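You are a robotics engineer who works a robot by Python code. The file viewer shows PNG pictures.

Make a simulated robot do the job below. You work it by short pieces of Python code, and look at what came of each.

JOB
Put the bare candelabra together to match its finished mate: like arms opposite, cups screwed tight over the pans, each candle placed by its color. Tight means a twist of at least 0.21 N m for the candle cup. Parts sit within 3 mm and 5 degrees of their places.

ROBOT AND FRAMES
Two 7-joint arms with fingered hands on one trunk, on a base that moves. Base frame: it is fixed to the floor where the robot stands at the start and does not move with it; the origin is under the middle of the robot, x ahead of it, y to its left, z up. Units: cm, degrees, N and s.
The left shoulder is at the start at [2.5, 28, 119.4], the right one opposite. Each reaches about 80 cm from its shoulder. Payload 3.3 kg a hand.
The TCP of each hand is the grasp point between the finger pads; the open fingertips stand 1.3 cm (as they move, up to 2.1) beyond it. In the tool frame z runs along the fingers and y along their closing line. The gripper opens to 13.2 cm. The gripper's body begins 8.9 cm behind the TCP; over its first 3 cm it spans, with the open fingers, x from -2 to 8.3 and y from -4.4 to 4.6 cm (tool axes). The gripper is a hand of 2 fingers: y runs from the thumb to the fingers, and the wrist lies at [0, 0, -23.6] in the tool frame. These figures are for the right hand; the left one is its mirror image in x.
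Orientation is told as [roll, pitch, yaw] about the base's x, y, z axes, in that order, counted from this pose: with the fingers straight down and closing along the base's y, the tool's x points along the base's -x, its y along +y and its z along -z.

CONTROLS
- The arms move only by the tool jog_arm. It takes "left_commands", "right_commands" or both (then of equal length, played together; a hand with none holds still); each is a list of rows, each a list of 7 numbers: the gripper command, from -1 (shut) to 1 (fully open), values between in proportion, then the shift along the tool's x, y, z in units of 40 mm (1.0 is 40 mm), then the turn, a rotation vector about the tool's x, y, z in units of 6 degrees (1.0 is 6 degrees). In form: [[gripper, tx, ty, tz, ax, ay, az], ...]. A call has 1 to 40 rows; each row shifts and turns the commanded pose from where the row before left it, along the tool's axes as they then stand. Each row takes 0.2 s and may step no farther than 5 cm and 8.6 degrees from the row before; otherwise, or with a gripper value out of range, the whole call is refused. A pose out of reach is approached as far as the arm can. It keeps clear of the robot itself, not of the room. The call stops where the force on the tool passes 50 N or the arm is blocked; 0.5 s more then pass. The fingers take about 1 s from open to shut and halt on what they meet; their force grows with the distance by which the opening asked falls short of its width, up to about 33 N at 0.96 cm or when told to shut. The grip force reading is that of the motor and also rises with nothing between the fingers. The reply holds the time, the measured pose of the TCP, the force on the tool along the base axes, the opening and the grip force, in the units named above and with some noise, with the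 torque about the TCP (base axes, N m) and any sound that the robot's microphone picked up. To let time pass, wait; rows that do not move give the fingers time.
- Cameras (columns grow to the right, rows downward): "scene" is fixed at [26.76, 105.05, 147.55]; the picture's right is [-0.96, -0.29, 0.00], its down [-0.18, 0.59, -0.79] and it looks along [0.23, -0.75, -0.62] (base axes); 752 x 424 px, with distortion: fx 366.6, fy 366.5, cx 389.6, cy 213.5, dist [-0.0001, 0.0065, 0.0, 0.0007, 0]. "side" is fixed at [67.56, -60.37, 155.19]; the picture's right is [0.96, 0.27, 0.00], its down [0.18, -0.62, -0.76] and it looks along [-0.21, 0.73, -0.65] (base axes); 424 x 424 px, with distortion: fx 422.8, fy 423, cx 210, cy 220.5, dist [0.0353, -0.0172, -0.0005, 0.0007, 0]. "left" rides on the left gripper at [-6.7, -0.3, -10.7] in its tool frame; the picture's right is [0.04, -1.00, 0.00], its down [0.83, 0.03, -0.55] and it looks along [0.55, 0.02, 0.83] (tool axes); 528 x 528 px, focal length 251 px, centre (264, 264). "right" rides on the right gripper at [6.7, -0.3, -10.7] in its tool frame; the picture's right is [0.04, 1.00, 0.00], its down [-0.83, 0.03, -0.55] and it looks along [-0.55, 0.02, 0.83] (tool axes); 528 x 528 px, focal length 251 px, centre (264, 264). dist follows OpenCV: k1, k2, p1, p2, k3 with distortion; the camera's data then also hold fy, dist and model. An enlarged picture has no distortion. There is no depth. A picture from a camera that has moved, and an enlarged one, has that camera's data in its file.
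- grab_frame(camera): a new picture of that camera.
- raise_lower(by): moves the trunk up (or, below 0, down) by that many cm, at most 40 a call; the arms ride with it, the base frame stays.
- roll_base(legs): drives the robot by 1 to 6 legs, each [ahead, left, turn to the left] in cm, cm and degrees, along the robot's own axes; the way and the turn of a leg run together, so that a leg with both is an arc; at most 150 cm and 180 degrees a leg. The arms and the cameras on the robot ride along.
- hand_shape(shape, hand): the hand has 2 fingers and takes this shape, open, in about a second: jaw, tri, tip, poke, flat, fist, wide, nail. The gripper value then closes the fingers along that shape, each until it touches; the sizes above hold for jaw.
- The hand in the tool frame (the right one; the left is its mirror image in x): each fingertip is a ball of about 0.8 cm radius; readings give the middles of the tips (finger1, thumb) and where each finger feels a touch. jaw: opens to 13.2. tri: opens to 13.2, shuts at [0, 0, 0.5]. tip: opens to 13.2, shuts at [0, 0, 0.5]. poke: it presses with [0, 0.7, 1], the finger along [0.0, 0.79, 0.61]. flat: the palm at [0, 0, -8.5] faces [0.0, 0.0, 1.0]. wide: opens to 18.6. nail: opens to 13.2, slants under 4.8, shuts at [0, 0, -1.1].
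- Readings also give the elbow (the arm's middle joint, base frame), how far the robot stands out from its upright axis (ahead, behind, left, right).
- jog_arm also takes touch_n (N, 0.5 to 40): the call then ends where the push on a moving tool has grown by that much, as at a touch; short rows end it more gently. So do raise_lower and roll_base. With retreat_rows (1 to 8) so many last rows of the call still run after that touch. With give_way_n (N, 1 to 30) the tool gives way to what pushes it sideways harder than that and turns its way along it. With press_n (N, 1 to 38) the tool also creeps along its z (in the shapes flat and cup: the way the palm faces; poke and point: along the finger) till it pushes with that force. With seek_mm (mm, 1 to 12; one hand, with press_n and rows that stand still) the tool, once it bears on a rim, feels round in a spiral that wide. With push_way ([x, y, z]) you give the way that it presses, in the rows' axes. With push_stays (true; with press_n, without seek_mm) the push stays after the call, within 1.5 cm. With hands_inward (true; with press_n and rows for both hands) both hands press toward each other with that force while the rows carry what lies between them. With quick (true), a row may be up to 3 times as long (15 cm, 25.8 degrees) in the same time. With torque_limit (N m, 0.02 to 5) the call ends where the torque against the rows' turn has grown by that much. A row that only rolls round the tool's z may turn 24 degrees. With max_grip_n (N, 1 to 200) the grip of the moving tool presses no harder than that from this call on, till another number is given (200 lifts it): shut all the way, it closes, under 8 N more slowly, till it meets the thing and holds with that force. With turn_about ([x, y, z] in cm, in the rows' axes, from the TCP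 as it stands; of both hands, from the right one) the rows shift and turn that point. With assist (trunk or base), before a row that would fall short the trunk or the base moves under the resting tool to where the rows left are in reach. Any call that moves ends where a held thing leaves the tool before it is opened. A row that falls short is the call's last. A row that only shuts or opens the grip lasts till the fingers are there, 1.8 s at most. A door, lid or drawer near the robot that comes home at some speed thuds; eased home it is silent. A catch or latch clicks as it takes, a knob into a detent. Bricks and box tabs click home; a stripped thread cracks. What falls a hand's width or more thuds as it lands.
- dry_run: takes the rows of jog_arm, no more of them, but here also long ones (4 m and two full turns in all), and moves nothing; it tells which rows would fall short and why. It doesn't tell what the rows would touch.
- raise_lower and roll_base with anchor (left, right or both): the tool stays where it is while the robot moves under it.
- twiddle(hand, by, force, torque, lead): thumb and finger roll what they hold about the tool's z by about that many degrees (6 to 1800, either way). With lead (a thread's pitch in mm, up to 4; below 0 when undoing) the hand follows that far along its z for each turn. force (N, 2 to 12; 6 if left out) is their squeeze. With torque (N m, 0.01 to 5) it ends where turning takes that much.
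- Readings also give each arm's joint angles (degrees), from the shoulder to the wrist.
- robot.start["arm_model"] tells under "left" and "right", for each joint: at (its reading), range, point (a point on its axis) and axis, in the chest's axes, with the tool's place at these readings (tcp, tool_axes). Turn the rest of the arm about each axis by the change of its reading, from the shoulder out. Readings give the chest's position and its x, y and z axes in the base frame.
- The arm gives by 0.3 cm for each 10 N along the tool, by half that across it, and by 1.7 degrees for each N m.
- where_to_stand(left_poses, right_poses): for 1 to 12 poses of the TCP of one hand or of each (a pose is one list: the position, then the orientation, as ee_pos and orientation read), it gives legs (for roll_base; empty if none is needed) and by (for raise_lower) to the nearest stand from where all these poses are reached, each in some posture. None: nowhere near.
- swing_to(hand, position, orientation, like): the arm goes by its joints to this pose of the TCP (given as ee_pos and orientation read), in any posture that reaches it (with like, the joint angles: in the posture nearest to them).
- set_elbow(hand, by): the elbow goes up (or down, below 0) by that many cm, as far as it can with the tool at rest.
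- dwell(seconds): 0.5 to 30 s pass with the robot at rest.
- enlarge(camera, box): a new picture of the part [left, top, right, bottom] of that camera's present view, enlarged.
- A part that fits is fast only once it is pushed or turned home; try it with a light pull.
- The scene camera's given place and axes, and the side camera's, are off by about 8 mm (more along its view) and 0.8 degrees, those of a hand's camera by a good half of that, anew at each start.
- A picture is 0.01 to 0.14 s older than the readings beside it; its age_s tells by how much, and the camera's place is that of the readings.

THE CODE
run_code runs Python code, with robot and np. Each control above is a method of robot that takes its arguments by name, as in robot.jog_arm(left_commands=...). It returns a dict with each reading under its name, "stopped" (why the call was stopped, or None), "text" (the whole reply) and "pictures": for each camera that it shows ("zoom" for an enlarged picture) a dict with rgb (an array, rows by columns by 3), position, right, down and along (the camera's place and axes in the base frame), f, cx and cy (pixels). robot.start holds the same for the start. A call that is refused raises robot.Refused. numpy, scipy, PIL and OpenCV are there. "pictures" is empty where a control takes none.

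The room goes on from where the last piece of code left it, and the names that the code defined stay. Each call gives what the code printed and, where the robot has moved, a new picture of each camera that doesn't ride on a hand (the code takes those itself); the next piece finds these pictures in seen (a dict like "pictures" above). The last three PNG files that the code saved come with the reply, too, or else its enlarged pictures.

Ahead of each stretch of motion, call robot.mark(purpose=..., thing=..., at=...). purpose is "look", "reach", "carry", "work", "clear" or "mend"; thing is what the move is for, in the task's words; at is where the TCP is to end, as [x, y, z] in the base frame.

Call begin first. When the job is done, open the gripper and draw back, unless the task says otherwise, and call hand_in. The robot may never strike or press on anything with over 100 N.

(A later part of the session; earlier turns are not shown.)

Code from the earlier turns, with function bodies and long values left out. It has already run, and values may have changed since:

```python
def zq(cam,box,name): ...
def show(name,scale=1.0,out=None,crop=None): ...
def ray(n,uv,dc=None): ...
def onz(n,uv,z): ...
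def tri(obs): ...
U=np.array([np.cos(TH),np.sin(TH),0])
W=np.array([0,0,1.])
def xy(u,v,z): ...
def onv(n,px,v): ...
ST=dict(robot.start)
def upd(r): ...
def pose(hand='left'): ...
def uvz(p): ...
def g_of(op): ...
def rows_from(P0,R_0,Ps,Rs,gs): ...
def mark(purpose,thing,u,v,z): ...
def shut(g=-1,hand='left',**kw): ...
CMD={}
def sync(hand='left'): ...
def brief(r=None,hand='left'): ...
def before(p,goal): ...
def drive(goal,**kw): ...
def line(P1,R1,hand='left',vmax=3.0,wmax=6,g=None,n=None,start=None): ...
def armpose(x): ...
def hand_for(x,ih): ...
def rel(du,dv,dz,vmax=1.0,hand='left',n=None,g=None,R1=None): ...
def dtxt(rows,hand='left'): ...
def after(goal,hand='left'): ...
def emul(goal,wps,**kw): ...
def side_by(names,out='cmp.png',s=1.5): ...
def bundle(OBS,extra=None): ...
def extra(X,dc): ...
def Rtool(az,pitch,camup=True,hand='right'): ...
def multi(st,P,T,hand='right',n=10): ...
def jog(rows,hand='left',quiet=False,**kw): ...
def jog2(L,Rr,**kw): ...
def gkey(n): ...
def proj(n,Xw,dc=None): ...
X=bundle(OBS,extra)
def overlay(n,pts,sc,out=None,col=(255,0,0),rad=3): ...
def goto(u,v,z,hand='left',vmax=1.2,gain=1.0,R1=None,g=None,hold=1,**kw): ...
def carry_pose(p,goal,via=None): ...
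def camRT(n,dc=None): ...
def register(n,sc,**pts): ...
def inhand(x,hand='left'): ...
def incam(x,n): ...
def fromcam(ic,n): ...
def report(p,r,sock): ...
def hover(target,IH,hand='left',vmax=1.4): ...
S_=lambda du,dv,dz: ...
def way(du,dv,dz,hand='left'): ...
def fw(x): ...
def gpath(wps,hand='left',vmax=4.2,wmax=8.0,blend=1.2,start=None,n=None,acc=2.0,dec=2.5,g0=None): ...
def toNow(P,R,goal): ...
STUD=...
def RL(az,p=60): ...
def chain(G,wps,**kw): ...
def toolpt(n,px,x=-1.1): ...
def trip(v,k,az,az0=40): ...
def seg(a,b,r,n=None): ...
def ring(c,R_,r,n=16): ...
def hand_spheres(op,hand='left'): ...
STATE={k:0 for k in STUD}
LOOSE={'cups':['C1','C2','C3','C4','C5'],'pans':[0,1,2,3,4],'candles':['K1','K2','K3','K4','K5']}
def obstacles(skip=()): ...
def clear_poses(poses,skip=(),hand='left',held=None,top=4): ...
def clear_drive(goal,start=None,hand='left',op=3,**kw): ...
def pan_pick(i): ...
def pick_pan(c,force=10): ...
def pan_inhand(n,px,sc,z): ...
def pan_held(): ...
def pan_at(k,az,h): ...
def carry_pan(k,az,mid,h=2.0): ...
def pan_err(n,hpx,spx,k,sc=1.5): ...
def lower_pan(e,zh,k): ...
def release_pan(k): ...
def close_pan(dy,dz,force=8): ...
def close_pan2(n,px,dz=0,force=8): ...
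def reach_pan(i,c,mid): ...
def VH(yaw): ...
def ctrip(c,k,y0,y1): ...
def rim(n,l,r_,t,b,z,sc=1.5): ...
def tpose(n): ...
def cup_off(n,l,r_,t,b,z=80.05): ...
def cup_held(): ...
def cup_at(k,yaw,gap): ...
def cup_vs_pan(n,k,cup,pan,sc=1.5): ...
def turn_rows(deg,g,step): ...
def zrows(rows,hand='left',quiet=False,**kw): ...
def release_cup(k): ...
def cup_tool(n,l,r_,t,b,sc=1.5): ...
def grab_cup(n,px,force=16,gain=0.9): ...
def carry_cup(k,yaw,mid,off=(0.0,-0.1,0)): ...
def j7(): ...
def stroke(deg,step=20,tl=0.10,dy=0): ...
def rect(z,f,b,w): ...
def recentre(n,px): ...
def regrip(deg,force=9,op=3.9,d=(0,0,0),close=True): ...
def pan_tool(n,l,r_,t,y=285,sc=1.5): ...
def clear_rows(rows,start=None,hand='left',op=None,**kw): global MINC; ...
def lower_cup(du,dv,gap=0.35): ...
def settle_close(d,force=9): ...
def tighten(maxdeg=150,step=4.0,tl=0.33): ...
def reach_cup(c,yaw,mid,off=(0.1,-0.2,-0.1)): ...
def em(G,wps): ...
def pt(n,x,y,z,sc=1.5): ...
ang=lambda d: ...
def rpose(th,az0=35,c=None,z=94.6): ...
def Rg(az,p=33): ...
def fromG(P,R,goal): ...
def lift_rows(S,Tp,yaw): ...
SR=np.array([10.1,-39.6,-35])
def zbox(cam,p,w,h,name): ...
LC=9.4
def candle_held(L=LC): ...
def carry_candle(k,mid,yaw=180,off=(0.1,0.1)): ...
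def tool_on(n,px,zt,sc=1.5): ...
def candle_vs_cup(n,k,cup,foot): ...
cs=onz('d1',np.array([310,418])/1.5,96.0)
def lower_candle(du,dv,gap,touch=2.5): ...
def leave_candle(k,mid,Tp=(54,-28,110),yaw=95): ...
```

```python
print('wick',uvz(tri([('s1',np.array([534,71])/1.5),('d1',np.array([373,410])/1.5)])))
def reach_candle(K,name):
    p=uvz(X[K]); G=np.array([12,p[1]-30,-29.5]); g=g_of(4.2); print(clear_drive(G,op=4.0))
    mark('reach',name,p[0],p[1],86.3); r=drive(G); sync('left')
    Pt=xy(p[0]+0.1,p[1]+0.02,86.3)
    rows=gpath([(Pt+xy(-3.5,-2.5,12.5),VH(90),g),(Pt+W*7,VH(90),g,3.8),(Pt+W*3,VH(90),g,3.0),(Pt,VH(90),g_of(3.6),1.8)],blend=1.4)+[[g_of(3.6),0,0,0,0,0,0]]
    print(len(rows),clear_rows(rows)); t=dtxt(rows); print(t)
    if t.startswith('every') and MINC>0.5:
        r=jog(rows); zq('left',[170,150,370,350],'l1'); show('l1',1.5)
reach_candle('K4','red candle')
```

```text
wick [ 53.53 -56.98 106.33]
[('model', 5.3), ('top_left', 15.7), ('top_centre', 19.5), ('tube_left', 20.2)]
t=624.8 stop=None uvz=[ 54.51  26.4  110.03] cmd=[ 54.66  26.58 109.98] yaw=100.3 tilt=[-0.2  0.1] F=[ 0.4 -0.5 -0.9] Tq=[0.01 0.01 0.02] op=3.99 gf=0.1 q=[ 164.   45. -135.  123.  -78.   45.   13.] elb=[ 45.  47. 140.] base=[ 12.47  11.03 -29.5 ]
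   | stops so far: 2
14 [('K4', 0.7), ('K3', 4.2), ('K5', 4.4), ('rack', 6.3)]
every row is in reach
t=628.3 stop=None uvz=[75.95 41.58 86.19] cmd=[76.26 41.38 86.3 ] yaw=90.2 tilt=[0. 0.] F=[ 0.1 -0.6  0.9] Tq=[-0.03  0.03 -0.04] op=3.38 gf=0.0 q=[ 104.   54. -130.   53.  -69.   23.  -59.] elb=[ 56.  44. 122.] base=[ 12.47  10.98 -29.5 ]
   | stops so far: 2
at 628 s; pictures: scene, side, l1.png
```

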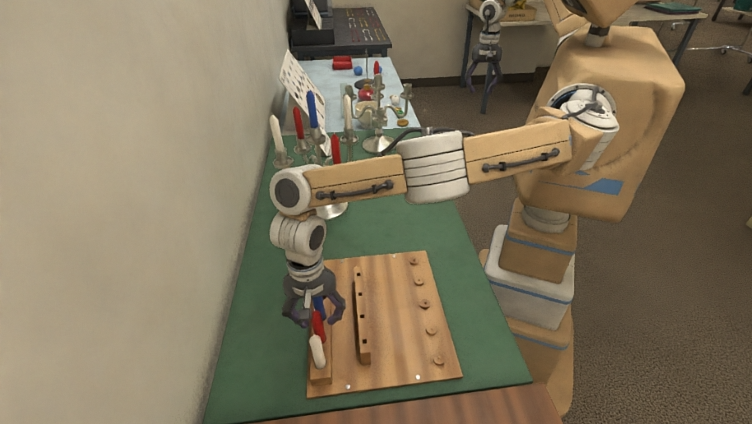

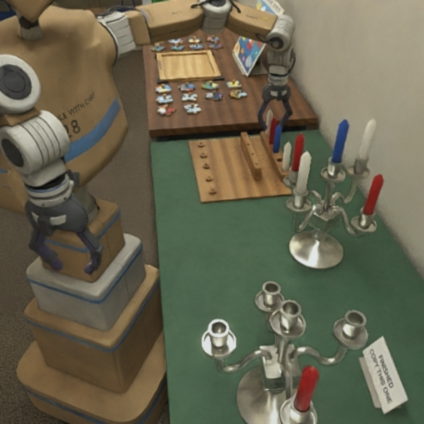

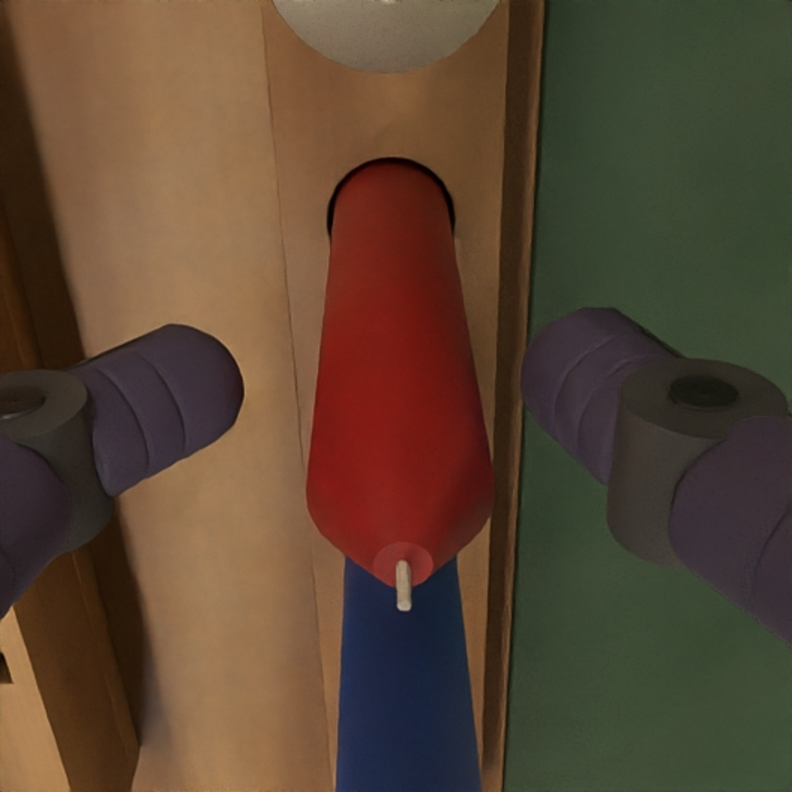

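```python
def grab_candle(K,px,gain=0.85):
    Pm,Rm=tpose('l1'); w=tool_on('l1',px,Pm[2]-89.78); e=w-np.array([-0.03,0.04,w[2]]); print('wick in tool',w.round(2))
    P,R=CMD['left']
    if np.linalg.norm(e)>0.09: jog(rows_from(P,R,[P+R@e*gain],[R],[g_of(2.9)]),quiet=True)
    r=shut(-1,max_grip_n=11); LOOSE['candles'].remove(K)
    zq('left',[170,150,370,350],'l1'); show('l1',1.5)
grab_candle('K4',(404,606))
```

```text
wick in tool [ 0.09 -0.17 -3.49]
t=629.9 stop=None uvz=[76.42 41.49 86.38] cmd=[76.44 41.28 86.3 ] yaw=90.3 tilt=[-0.2 -0. ] F=[-1.3 -0.1  0.2] Tq=[-0.01  0.    0.  ] op=1.79 gf=11.1 q=[ 104.   53. -130.   52.  -69.   24.  -59.] elb=[ 56.  44. 122.] base=[ 12.47  10.98 -29.5 ]
   | left_mean force: [-0.22, -0.17, 0.17] | left_touch: [[-0.02, 1.05, 0.53], [-0.01, -1.05, 0.4]] | right_mean force: [-0.13, 0.05, -0.22] | stops so far: 2
at 630 s; pictures: scene, side, l1.png
```

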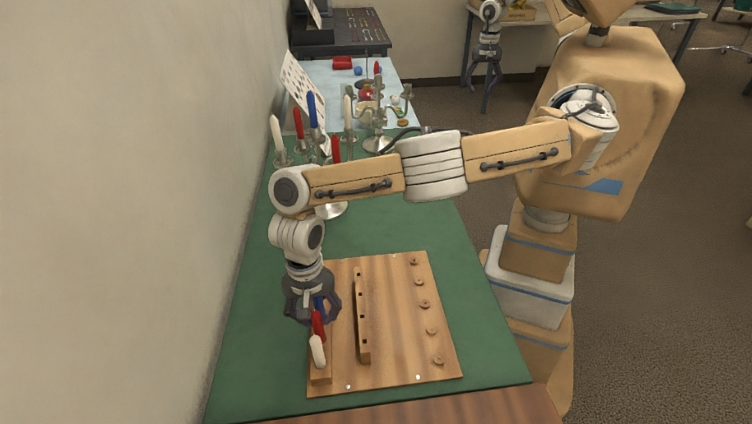

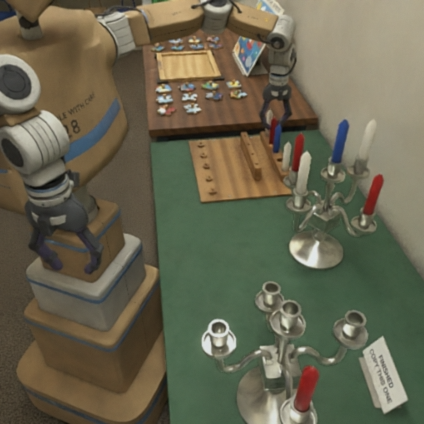

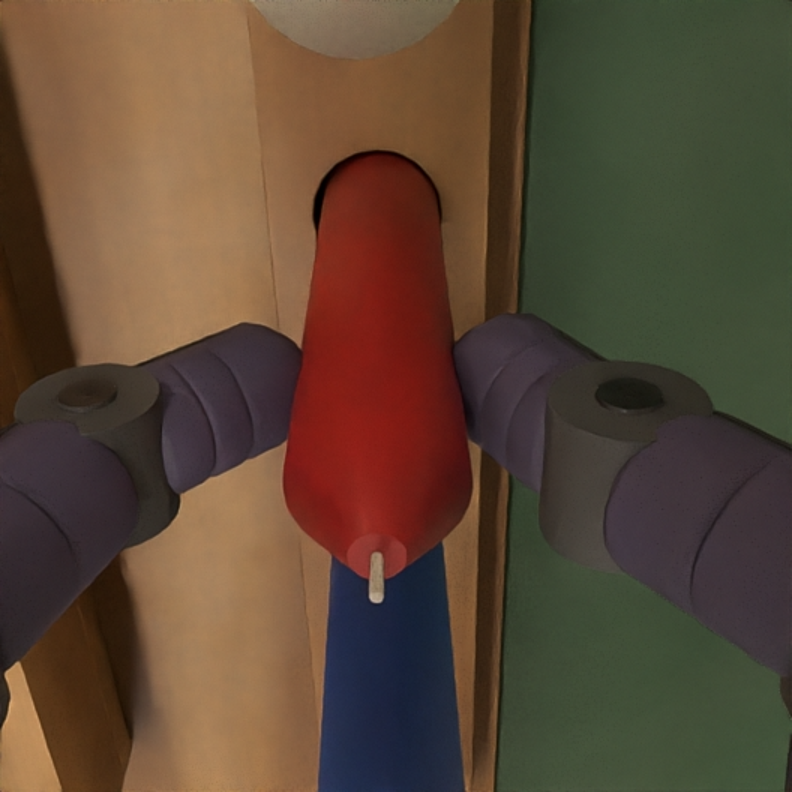

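```python
def trip_candle(k,S,Tp,yawTp,mid,name,yaw=180,off=(0.2,0.25)):
    rows=lift_rows(S,Tp,yawTp); t=dtxt(rows); print(t); c1=MINC
    if not t.startswith('every') or c1<2: return
    s=STUD[k]; mark('carry',name,s[0],s[1],s[2]+11.3); r=jog(rows,quiet=True)
    if r['stopped']: brief(r); return
    r=drive(S)
    rows,ok=carry_candle(k,mid,yaw,off)
    if ok:
        r=jog(rows); zq('left',[200,130,340,270],'l1'); show('l1',1.5); return True
    globals()['ROWS']=rows
SL=np.array([10.5,-34,-29.5])
if trip_candle('left',SL,(54.8,-27,109.5),160,[],'red candle'):
    zq('scene',[356,85,406,125],'s1'); show('s1',1.5); zq('side',[240,255,300,315],'d1'); show('d1',1.5)
```

```text
16 [ 56.8  18.  109.5] [('K3', 3.3), ('K5', 3.7), ('rack', 6.6), ('K1', 11.0)] [('model', 7.2), ('top_left', 8.2), ('tube_left', 12.0), ('top_centre', 15.7)]
every row is in reach
t=637.5 stop=None uvz=[ 54.86 -26.31 109.6 ] cmd=[ 54.85 -26.68 109.61] yaw=160.2 tilt=[-0.1  0.1] F=[ 0.3 -0.   0.3] Tq=[ 0.05 -0.02 -0.01] op=1.76 gf=11.0 q=[ 148.   33. -124.  109.  -76.   43.   77.] elb=[ 47.  -6. 140.] base=[ 10.26 -33.25 -29.4 ]
   | left_touch: [[-0.06, 1.03, 0.55], [0.02, -1.0, 0.42]] | stops so far: 2
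7 [('tube_left', 5.7), ('top_centre', 6.8), ('stem', 9.0), ('tube_back', 10.9)]
every row is in reach
t=638.9 stop=None uvz=[ 54.87 -34.87 106.28] cmd=[ 54.92 -35.37 106.33] yaw=-179.7 tilt=[-0.2  0.2] F=[0.6 0.9 0.4] Tq=[ 0.01 -0.   -0.02] op=1.76 gf=11.5 q=[ 137.   20. -121.   98.  -70.   40.  104.] elb=[ 48. -14. 139.] base=[ 10.26 -33.23 -29.4 ]
   | left_touch: [[-0.01, 1.02, 0.51], [0.03, -0.93, 0.36]] | stops so far: 2
at 639 s; pictures: scene, side, l1.png, s1.png, d1.png
```

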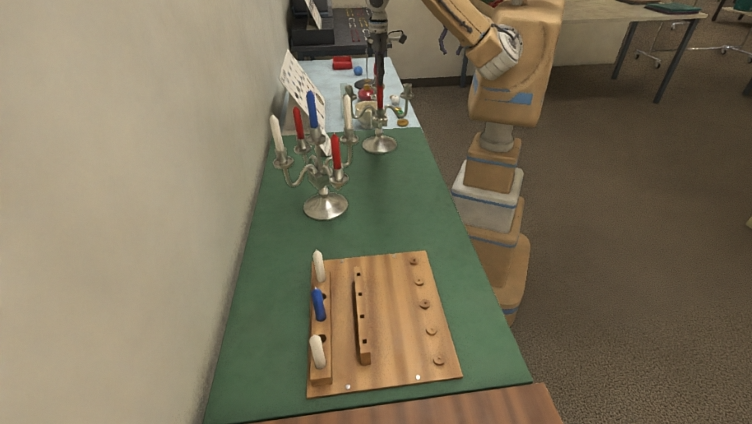

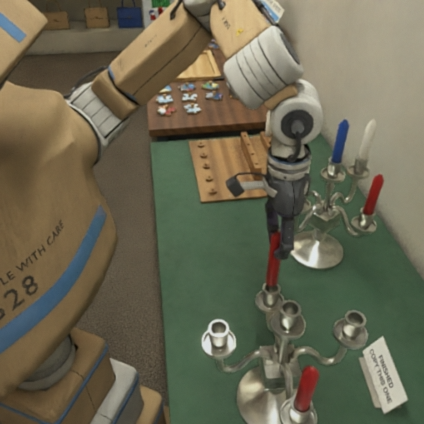

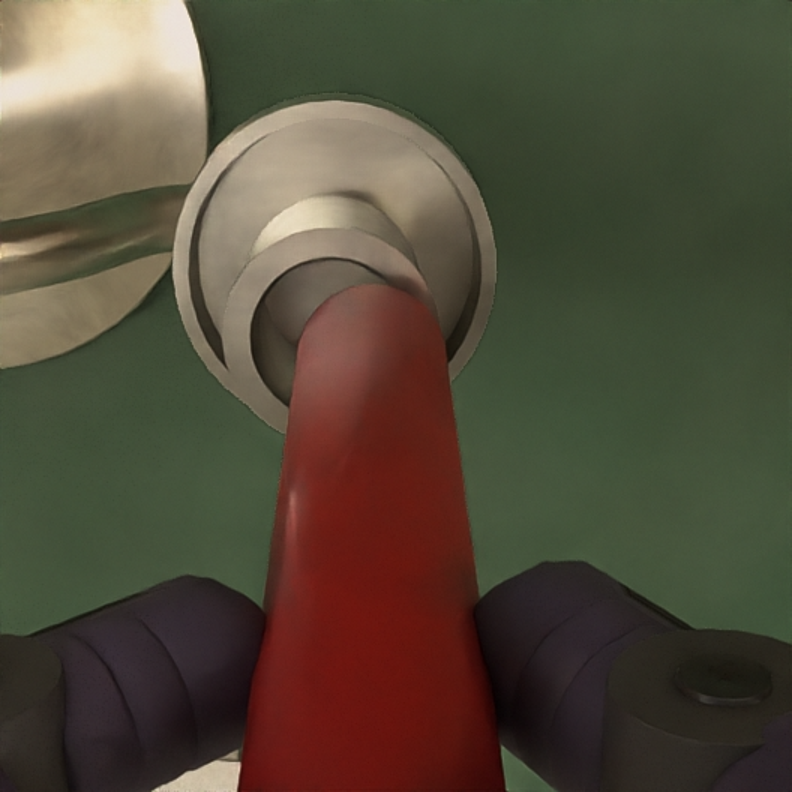

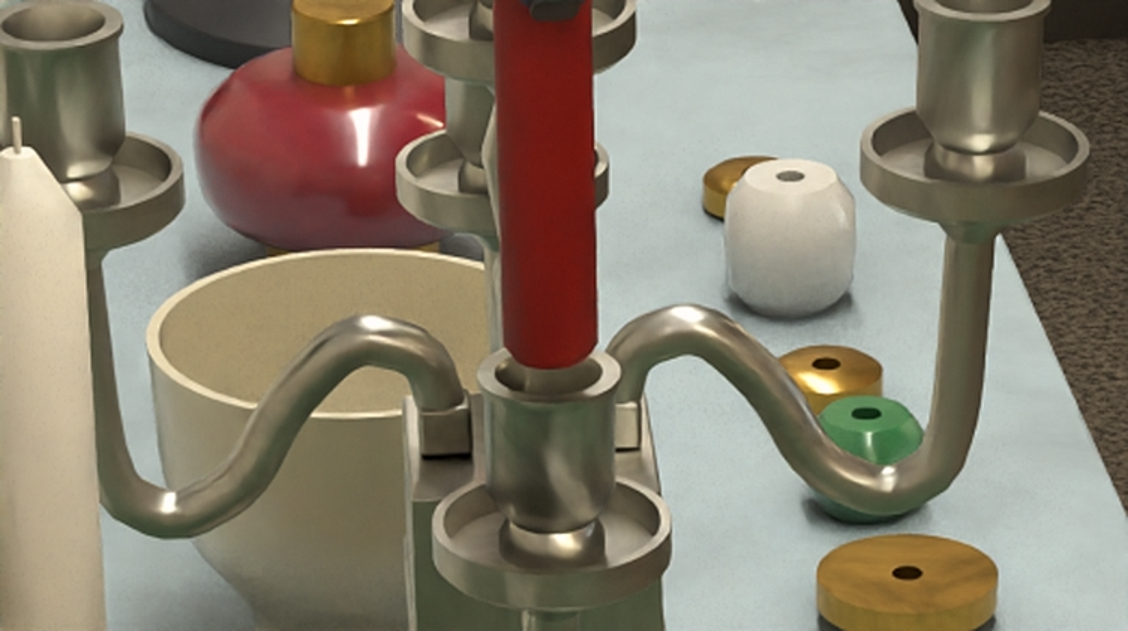

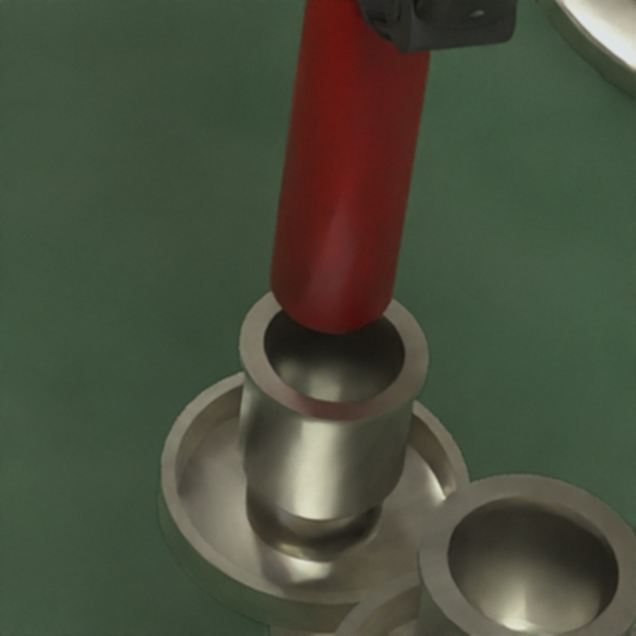

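```python
e=candle_vs_cup('l1','left',[(222,332),(440,326),(330,227)],(374,284))
def scene_du(n,k,xc,yc,xf,yf,dv,gap):
    s=STUD[k]; c=uvz(onv(n,np.array([xc,yc])/1.5,s[1])); f=uvz(onv(n,np.array([xf,yf])/1.5,s[1]-dv)); print(n,'cup',c.round(2),'foot',f.round(2),'du',round(c[0]-f[0],2)); return c[0]-f[0]
scene_du('s1','left',549.5,376,550.5,350,e[1],0.9); scene_du('d1','left',334.5,353,332,290,e[1],0.9)
```

```text
dia 3.16 cup [ 0.03  0.59 10.1 ] foot [-0.   -0.06  9.22] gap 0.7 cup-foot uv [ 0.03 -0.65  0.  ]
s1 cup [ 54.69 -35.62  95.91] foot [ 54.73 -34.97  96.78] du -0.03
d1 cup [ 54.67 -35.62  96.08] foot [ 54.71 -34.97  96.95] du -0.04
at 639 s; pictures: none, as the robot has not moved
```

```python
r=lower_candle(-0.02,-0.64,0.8)
zq('left',[170,150,370,350],'l1'); show('l1',1.5)
```

```text
t=642.4 stop=stopped in row 15 (left hand): the force on the tool changed by as much as was asked; the commanded pose now lies on the row's line, as far along as the tool got uvz=[ 54.9  -35.67 102.99] cmd=[ 54.9  -36.01 102.99] yaw=-179.8 tilt=[-0.3  0.2] F=[-0.4 -0.7  0. ] Tq=[-0.01  0.01  0.03] op=1.81 gf=10.8 q=[ 132.   20. -121.  100.  -68.   35.  106.] elb=[ 50. -15. 137.] base=[ 10.26 -33.23 -29.4 ]
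   | left_touch: [[0.02, 1.08, 0.43], [0.05, -0.96, 0.44]] | stops so far: 2 | stopped in row 15 (left hand): the force on the tool changed by as much as was asked; the commanded pose now lies on the row's line, as far along as the tool got
sank 3.29 of 3.4
at 642 s; pictures: scene, side, l1.png
```

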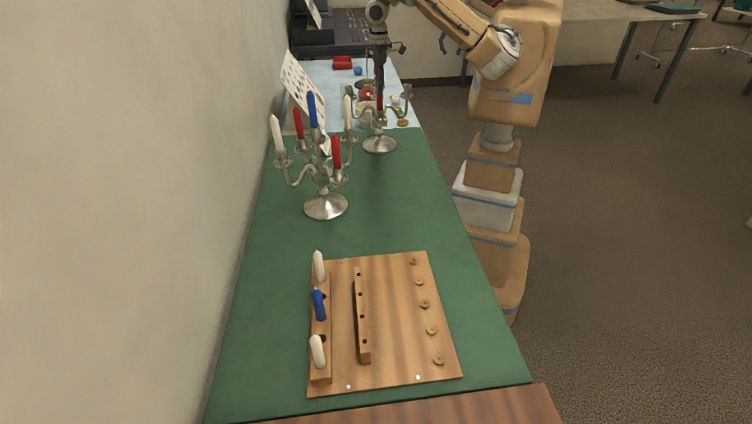

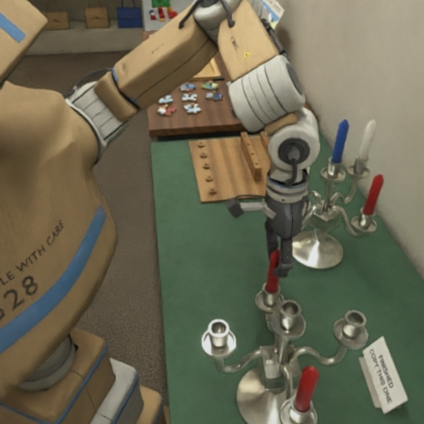

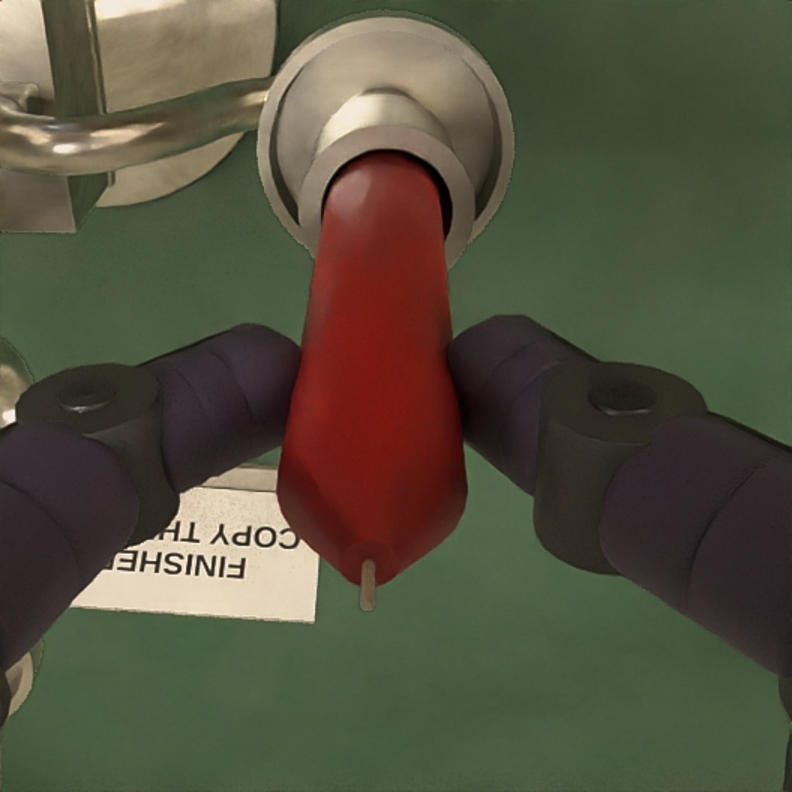

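```python
r=leave_candle('left',[],Tp=(54.8,-26,110.5),yaw=135)
zq('scene',[335,50,425,130],'s2'); show('s2',1.5); zq('side',[190,230,400,424],'d2'); show('d2',1.5)
if r is not None and not r['stopped']: reach_candle('K1','white candle')
```

```text
11 [('top_left', 0.4), ('top_centre', 4.1), ('stem', 6.8), ('tube_left', 9.5)]
every row is in reach
t=646.4 stop=None uvz=[ 54.82 -25.56 110.31] cmd=[ 54.8 -26.  110.5] yaw=135.1 tilt=[0. 0.] F=[0.1 0.1 0.2] Tq=[0.02 0.   0.01] op=4.01 gf=0.1 q=[ 152.   32. -129.  110.  -73.   45.   51.] elb=[ 45.  -6. 141.] base=[ 10.26 -33.23 -29.4 ]
   | stops so far: 2
[('model', 6.0), ('top_left', 8.3), ('top_centre', 18.3), ('tube_left', 20.1)]
t=648.9 stop=None uvz=[ 56.31   2.68 110.37] cmd=[ 56.29   2.24 110.56] yaw=135.2 tilt=[-0.2  0.1] F=[ 0.9 -0.1 -0.3] Tq=[ 0.    0.01 -0.05] op=4.01 gf=0.0 q=[ 152.   32. -129.  110.  -73.   45.   51.] elb=[ 47.  23. 141.] base=[ 12.26  -5.1  -29.2 ]
   | stops so far: 2
15 [('K1', 0.7), ('rack', 6.3), ('K3', 6.4), ('model', 9.0)]
every row is in reach
t=652.7 stop=None uvz=[76.68 25.05 86.41] cmd=[76.32 25.06 86.3 ] yaw=90.0 tilt=[0.2 0. ] F=[-0.7 -1.   0.6] Tq=[ 0.02 -0.02 -0.01] op=3.55 gf=0.0 q=[ 104.   51. -133.   50.  -69.   26.  -59.] elb=[ 56.  27. 122.] base=[ 12.26  -5.14 -29.2 ]
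   | stops so far: 2
at 653 s; pictures: scene, side, s2.png, d2.png, l1.png
```

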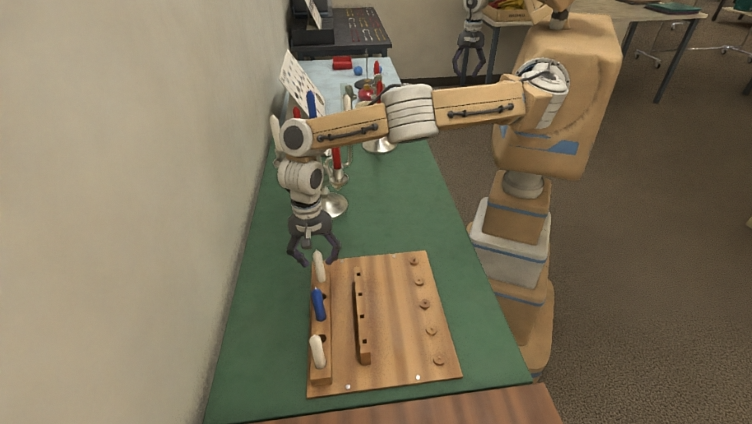

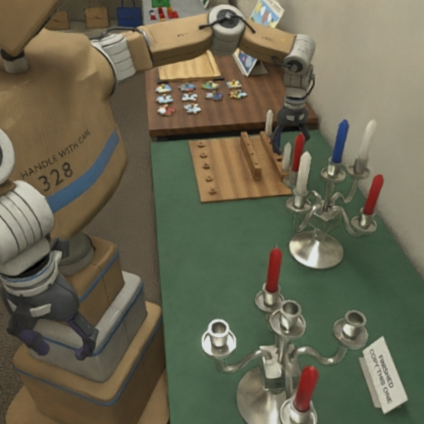

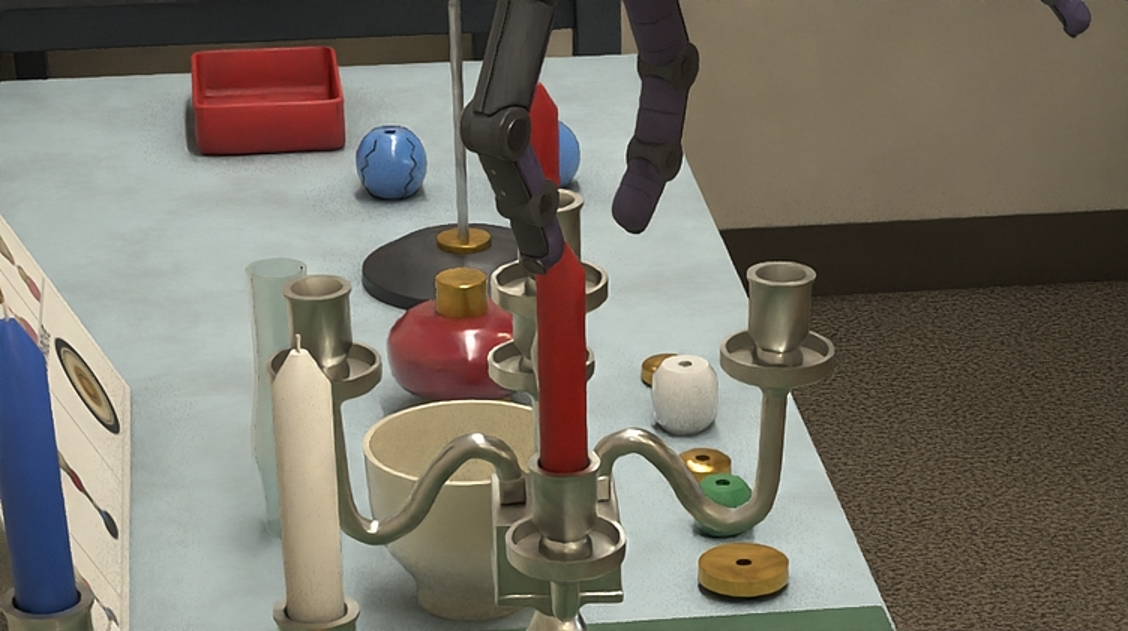

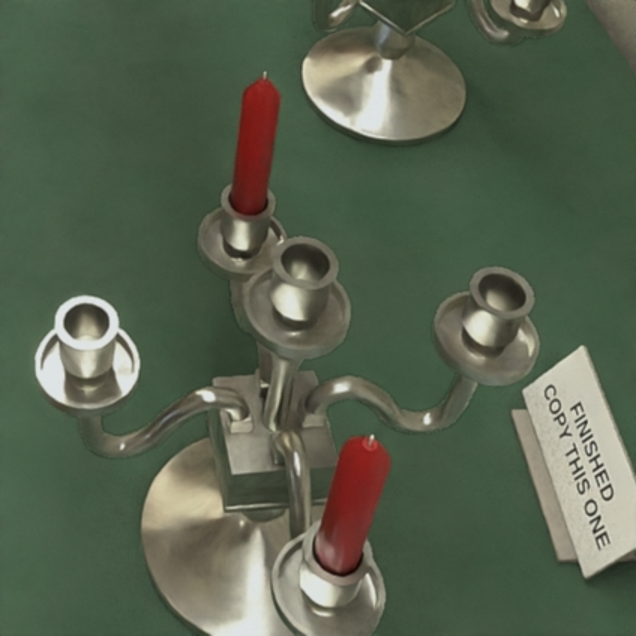

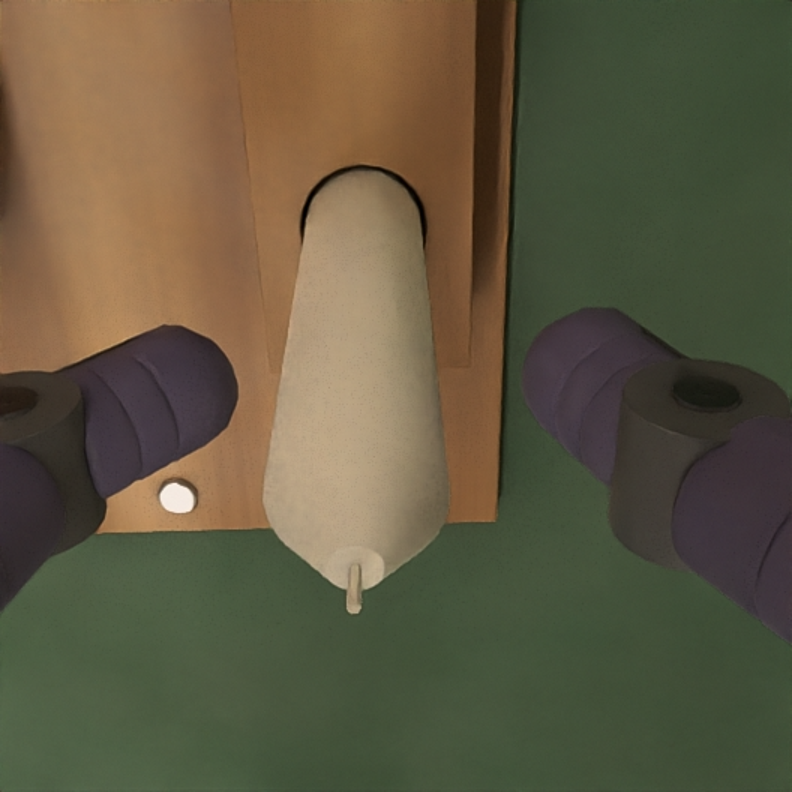

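```python
grab_candle('K1',(354,609))
```

```text
wick in tool [ 0.05  0.3  -3.55]
t=654.3 stop=None uvz=[76.37 25.03 86.25] cmd=[76.1  24.99 86.3 ] yaw=90.0 tilt=[0.3 0.1] F=[-0.6  0.4  0.3] Tq=[ 0.01 -0.   -0.02] op=1.84 gf=10.8 q=[ 104.   52. -132.   52.  -69.   25.  -58.] elb=[ 56.  27. 122.] base=[ 12.26  -5.14 -29.2 ]
   | left_mean force: [0.03, 0.09, 0.3] | left_touch: [[0.0, 0.98, 0.48], [-0.03, -1.09, 0.44]] | right_mean force: [-0.26, 0.06, 0.07] | stops so far: 2
at 654 s; pictures: scene, side, l1.png
```

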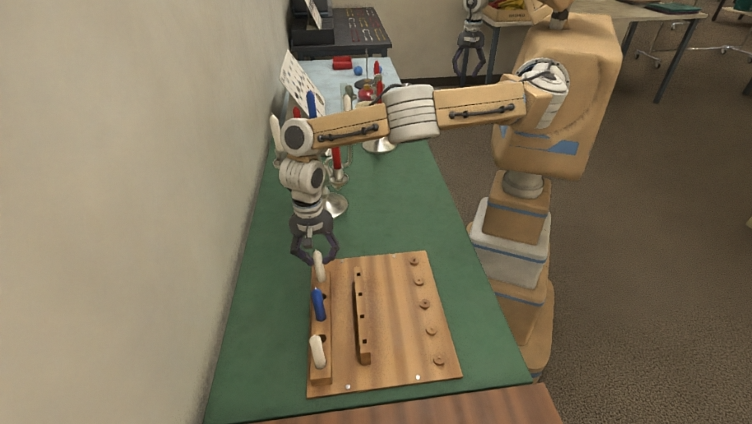

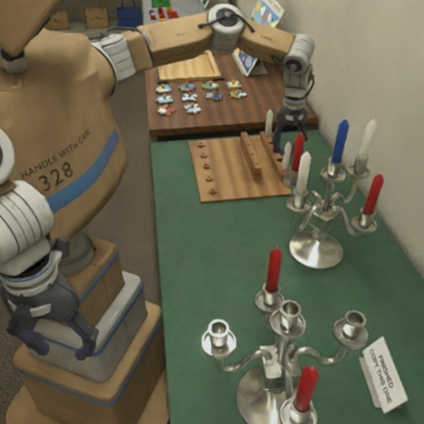

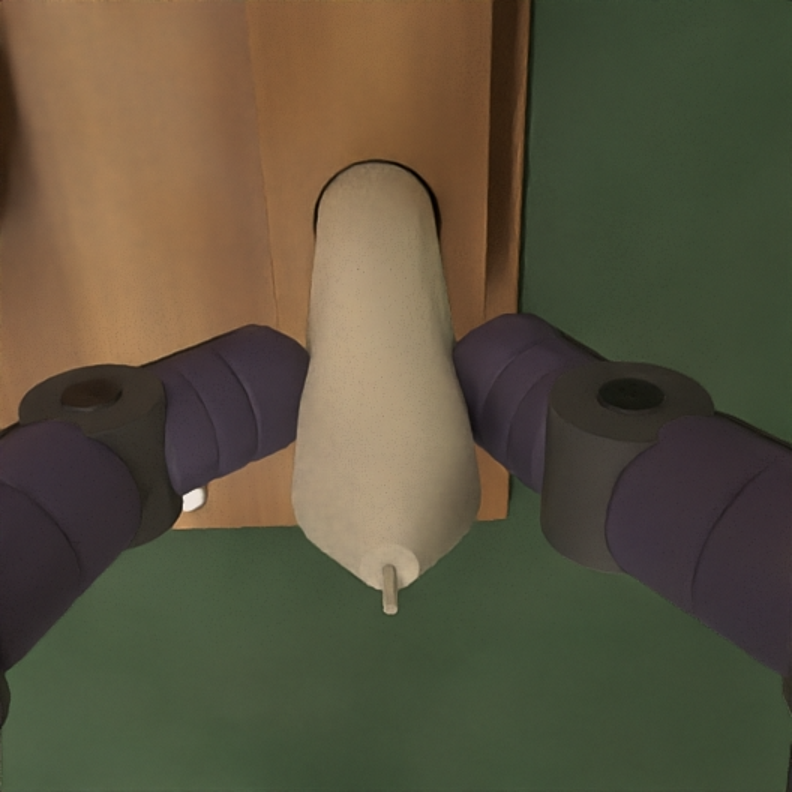

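```python
if trip_candle('back',SR,(56,-25.5,112.5),140,[(62.5,-32,112.8,160)],'white candle',off=(0.2,0.1)):
    zq('scene',[333,72,373,102],'s1'); show('s1',1.5); zq('side',[325,285,385,345],'d1'); show('d1',1.5)
```

```text
14 [ 56.5  13.5 112.5] [('rack', 6.3), ('K3', 6.5), ('K5', 14.4), ('model', 14.9)] [('model', 6.5), ('top_left', 8.2), ('tube_left', 15.3), ('top_centre', 17.8)]
left hand would fall short: row 9, 10, 11, 12, 13, 14 (row 9: joint 3, 5 at its end (1 is at the shoulder); short by 3.2 cm and 7.0 degrees; another posture of the arm reaches the last pose; with assist the robot looks for a place from which the rows are in reach)
at 654 s; pictures: scene, side
```

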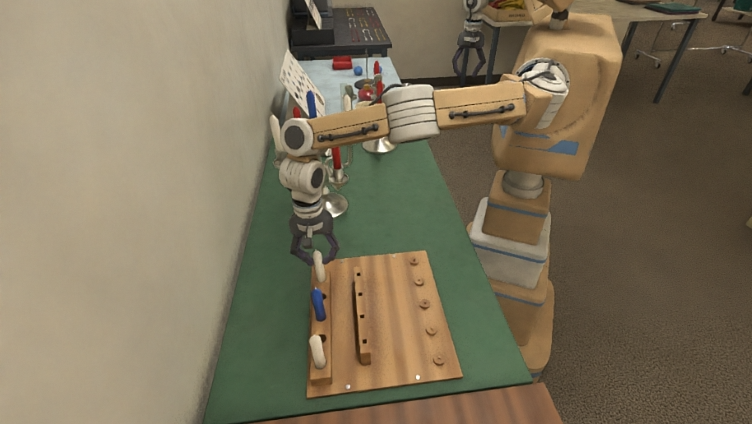

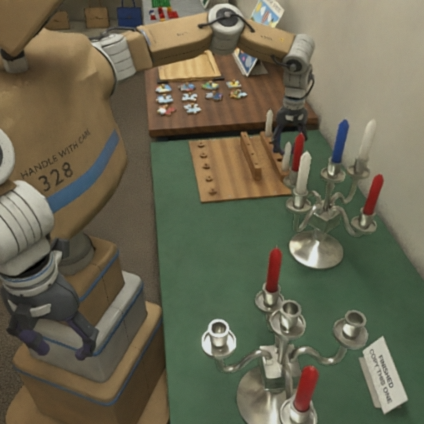

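```python
def test_trip(k,S,Tp,yawTp,mid,yaw=180):
    P,R=CMD['left']; s=STUD[k]; N=lambda p,y:(*toNow(xy(*p),VH(y),S),-1)
    w=[(P+W*5,R,-1),(P+W*11-U*4,R,-1),N(Tp,yawTp)]+[N(m[:3],m[3]) for m in mid]+[N((s[0],s[1],s[2]+17),yaw),N((s[0],s[1],s[2]+11.3),yaw),N((s[0],s[1],s[2]+17.5),yaw)]
    rows=gpath(w,vmax=4.8,wmax=8.5,blend=0.5,acc=0.5,dec=0.5); a=dtxt(lift_rows(S,Tp,yawTp))[:110]
    return len(rows),a,dtxt(rows)[:110]
for S_,Tp,y in ((SR,(56,-26,109),140),(SR,(56,-26,109),160),(SR,(55.5,-26.5,111),120),(SR,(56,-26,107),140),(np.array([10.1,-39.8,-33]),(56,-26,110),150)):
    print(S_,Tp,y,test_trip('back',S_,Tp,y,[(62.5,-32,111,160)]))
```

```text
14 [ 56.6  13.  109. ] [('rack', 6.3), ('K3', 6.5), ('model', 14.2), ('K5', 14.4)] [('model', 5.2), ('top_left', 6.6), ('tube_left', 12.3), ('top_centre', 16.8)]
[ 10.1 -39.6 -35. ] (56, -26, 109) 140 (18, 'every row is in reach', 'left hand would fall short: row 15, 18 (row 15: joint 3, 5 at its end (1 is at the shoulder); short by 0.8 cm ')
16 [ 56.6  13.  109. ] [('rack', 6.3), ('K3', 6.5), ('model', 14.2), ('K5', 14.4)] [('model', 5.9), ('top_left', 6.1), ('tube_left', 12.3), ('top_centre', 16.3)]
[ 10.1 -39.6 -35. ] (56, -26, 109) 160 (20, 'every row is in reach', 'left hand would fall short: row 17, 20 (row 17: joint 3, 5 at its end (1 is at the shoulder); short by 0.7 cm ')
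13 [ 56.1  12.5 111. ] [('rack', 6.3), ('K3', 6.5), ('model', 14.2), ('K5', 14.4)] [('model', 5.6), ('top_left', 7.2), ('tube_left', 13.5), ('top_centre', 16.5)]
[ 10.1 -39.6 -35. ] (55.5, -26.5, 111) 120 (19, 'every row is in reach', 'left hand would fall short: row 16, 19 (row 16: joint 3, 5 at its end (1 is at the shoulder); short by 0.8 cm ')
14 [ 56.6  13.  107. ] [('rack', 6.3), ('K3', 6.5), ('model', 14.0), ('K5', 14.4)] [('model', 4.5), ('top_left', 5.7), ('tube_left', 11.0), ('top_centre', 16.0)]
[ 10.1 -39.6 -35. ] (56, -26, 107) 140 (18, 'every row is in reach', 'left hand would fall short: row 15, 18 (row 15: joint 3, 5 at its end (1 is at the shoulder); short by 0.8 cm ')
15 [ 57.1  11.7 110. ] [('rack', 6.3), ('K3', 6.5), ('model', 13.2), ('K5', 14.4)] [('model', 6.0), ('top_left', 6.9), ('tube_left', 13.0), ('top_centre', 16.9)]
[ 10.1 -39.8 -33. ] (56, -26, 110) 150 (18, 'every row is in reach', 'left hand would fall short: row 15, 18 (row 15: joint 3, 5 at its end (1 is at the shoulder); short by 1.3 cm ')
at 654 s; pictures: scene, side
```

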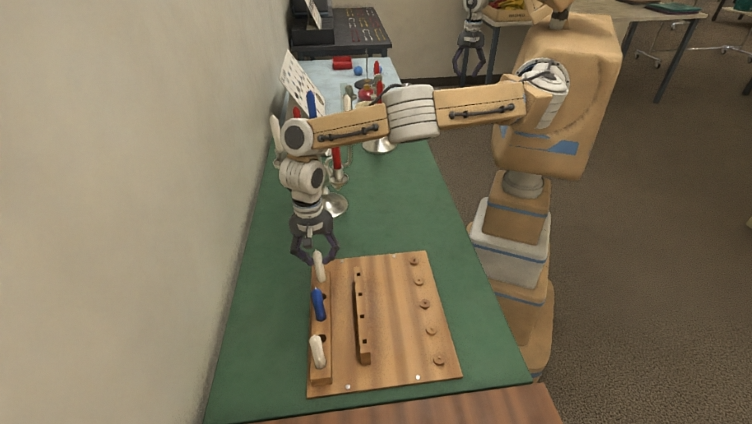

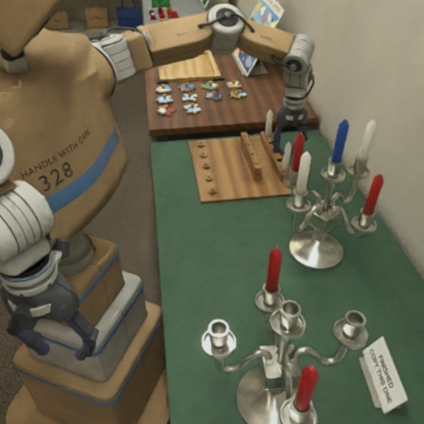

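```python
SB_=np.array([10.7,-38.5,-41])
for S_,Tp,y in ((SB_,(56,-26.5,108),140),(SB_,(57,-26.5,107),140),(SB_,(57.5,-27,109),135)):
    print(S_,Tp,y,test_trip('back',S_,Tp,y,[(63,-33,110.5,160)]))
```

```text
15 [ 54.2  15.9 108. ] [('rack', 6.3), ('K3', 6.5), ('K5', 14.4), ('model', 16.6)] [('model', 5.0), ('top_left', 5.6), ('tube_left', 11.3), ('top_centre', 16.1)]
[ 10.7 -38.5 -41. ] (56, -26.5, 108) 140 (18, 'left hand would fall short: row 9, 10, 11, 12, 13, 14, 15 (row 9: joint 3, 5 at its end (1 is at the shoulder)', 'left hand would fall short: row 6, 7, 8, 9, 10 (row 6: joint 3, 5 at its end (1 is at the shoulder); short by ')
15 [ 55.1  16.1 107. ] [('rack', 6.3), ('K3', 6.5), ('K5', 14.4), ('model', 16.5)] [('model', 3.7), ('top_left', 5.2), ('tube_left', 10.7), ('top_centre', 15.5)]
[ 10.7 -38.5 -41. ] (57, -26.5, 107) 140 (18, 'left hand would fall short: row 10, 11, 12, 13, 14 (row 10: joint 3, 5 at its end (1 is at the shoulder); shor', 'left hand would fall short: row 6, 7, 8, 9, 10 (row 6: joint 3, 5 at its end (1 is at the shoulder); short by ')
14 [ 55.7  15.7 109. ] [('rack', 6.3), ('K3', 6.5), ('K5', 14.4), ('model', 16.1)] [('model', 3.8), ('top_left', 5.9), ('tube_left', 11.9), ('top_centre', 16.1)]
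[ 10.7 -38.5 -41. ] (57.5, -27, 109) 135 (18, 'left hand would fall short: row 9, 10, 11, 12, 13, 14 (row 9: joint 3, 5 at its end (1 is at the shoulder); sh', 'left hand would fall short: row 6, 7, 8, 9 (row 6: joint 3, 5 at its end (1 is at the shoulder); short by 3.2 ')
at 654 s; pictures: scene, side
```

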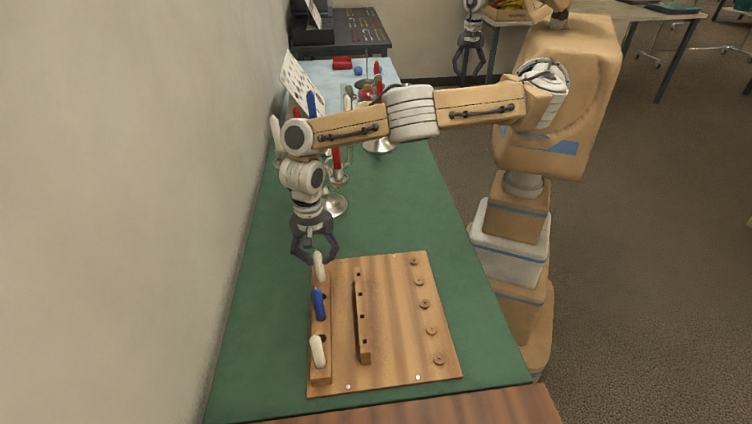

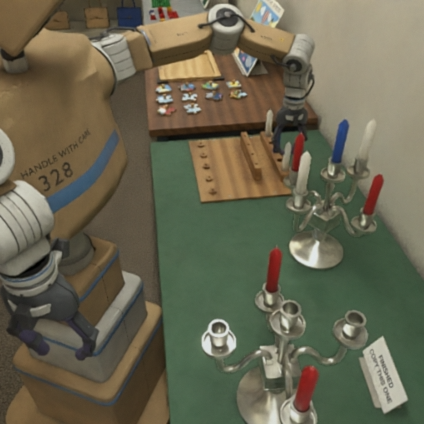

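```python
print([ (k,v) for k,v in ST.items() if 'trunk' in k or 'chest' in k])
def test2(k,S,Tp,yawTp,mid,dz,yaw=180):
    P,R=CMD['left']; s=STUD[k]; N=lambda p,y:(*toNow(xy(p[0],p[1],p[2]-dz),VH(y),S),-1)
    w=[(P+W*4,R,-1),(P+W*7-U*4,R,-1),N(Tp,yawTp)]+[N(m[:3],m[3]) for m in mid]+[N((s[0],s[1],s[2]+17),yaw),N((s[0],s[1],s[2]+11.3),yaw),N((s[0],s[1],s[2]+17.5),yaw),N(Tp,yawTp)]
    rows=gpath(w,vmax=4.8,wmax=8.5,blend=0.5,acc=0.5,dec=0.5); return len(rows),dtxt(rows)[:140]
for dz in (6,9):
    print(dz,'back',test2('back',SR,(56,-26,112),140,[(62.5,-32,112.5,160)],dz))
    print(dz,'front',test2('front',np.array([10,-38,-29.5]),(50,-26,112),150,[(45,-35,112.5,170)],dz))
    print(dz,'centre',test2('centre',np.array([10,-38,-29.5]),(52,-26,117.5),150,[],dz))
    P,R=CMD['left']; print(dz,'rack',dtxt(gpath([(P-W*dz+U*0.8,R,-1)])))
```

```text
[('trunk travel left (down, up)', [-47.7, 28.4]), ('chest position', [14.14, 0.26, 119.26]), ('chest axes', [[0.9957, -0.0875, -0.0295], [0.0876, 0.9962, -0.0008], [0.0295, -0.0018, 0.9996]])]
6 back (22, 'every row is in reach')
6 front (21, 'every row is in reach')
6 centre (20, 'every row is in reach')
6 rack every row is in reach
9 back (22, 'every row is in reach')
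9 front (21, 'every row is in reach')
9 centre (20, 'every row is in reach')
9 rack every row is in reach
at 654 s; pictures: scene, side
```

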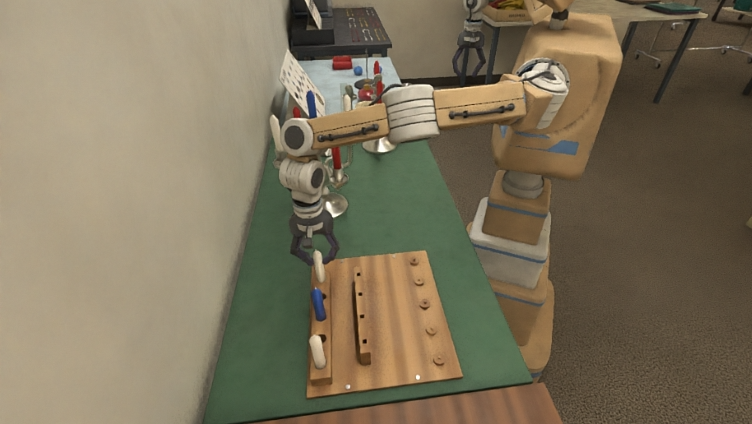

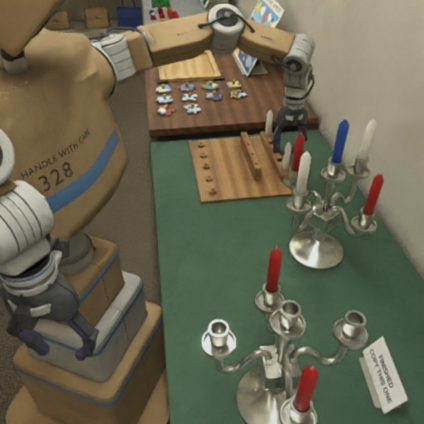

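```python
s=STUD['back']; mark('carry','white candle',s[0],s[1],s[2]+11.3)
P,R=CMD['left']; r=jog(gpath([(P+W*1.2,R,-1,1.3),(P+W*4,R,-1,2.5)]))
r=upd(robot.raise_lower(by=7)); sync('left'); sync('right'); brief(r); brief(None,'right'); print(ST['chest position'],ST['chest axes'])
Tp=(56,-26,112); P,R=CMD['left']; Pn,Rn=toNow(xy(*Tp),VH(140),SR)
rows=gpath([(P+W*3.5-U*4,R,-1),(Pn,Rn,-1)],blend=1.3); print(len(rows),clear_rows(rows,op=1.8,held=candle_held()),clear_drive(SR,start=(Pn,Rn),op=1.8,held=candle_held()),dtxt(rows))
```

```text
t=655.6 stop=None uvz=[76.38 25.01 90.32] cmd=[76.1  24.99 90.3 ] yaw=89.9 tilt=[ 0.2 -0. ] F=[ 1.2  0.5 -0.1] Tq=[-0.04 -0.01  0.03] op=1.84 gf=11.3 q=[ 111.   51. -133.   52.  -75.   26.  -61.] elb=[ 55.  27. 124.] base=[ 12.26  -5.14 -29.2 ]
   | left_touch: [[-0.02, 1.01, 0.45], [-0.09, -1.06, 0.34]] | stops so far: 2
t=657.1 stop=None uvz=[76.32 24.92 97.29] cmd=[76.32 24.92 97.29] yaw=89.9 tilt=[0.3 0.1] F=[-0.2 -0.1 -1.6] Tq=[-0.   -0.01  0.  ] op=1.84 gf=11.1 q=[ 102.   51. -115.   43.  -84.   16.  -70.] elb=[ 56.  27. 129.] base=[ 12.26  -5.14 -29.2 ]
   | left_touch: [[-0.06, 0.97, 0.4], [0.05, -0.98, 0.4]] | stops so far: 2
t=657.1 stop=None uvz=[ 21.03 -47.43 109.69] cmd=[ 21.03 -47.43 109.69] yaw=-106.4 tilt=[0.2 0.2] F=[ 0.9 -0.1 -0.1] Tq=[ 0.03 -0.03  0.  ] op=3.69 gf=0.1 q=[ 138.   54. -114.  133.  -84.   30.  152.] elb=[  2. -56. 140.] base=[ 12.26  -5.14 -29.2 ]
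[13.92, 0.34, 126.36] [[0.9961, -0.0876, -0.0146], [0.0876, 0.9962, -0.0008], [0.0146, -0.0005, 0.9999]]
11 [('K3', 9.0), ('rack', 10.0), ('model', 14.7), ('K5', 20.0)] [('model', 6.3), ('top_left', 7.7), ('tube_left', 14.6), ('top_centre', 17.2)] every row is in reach
at 657 s; pictures: scene, side
```

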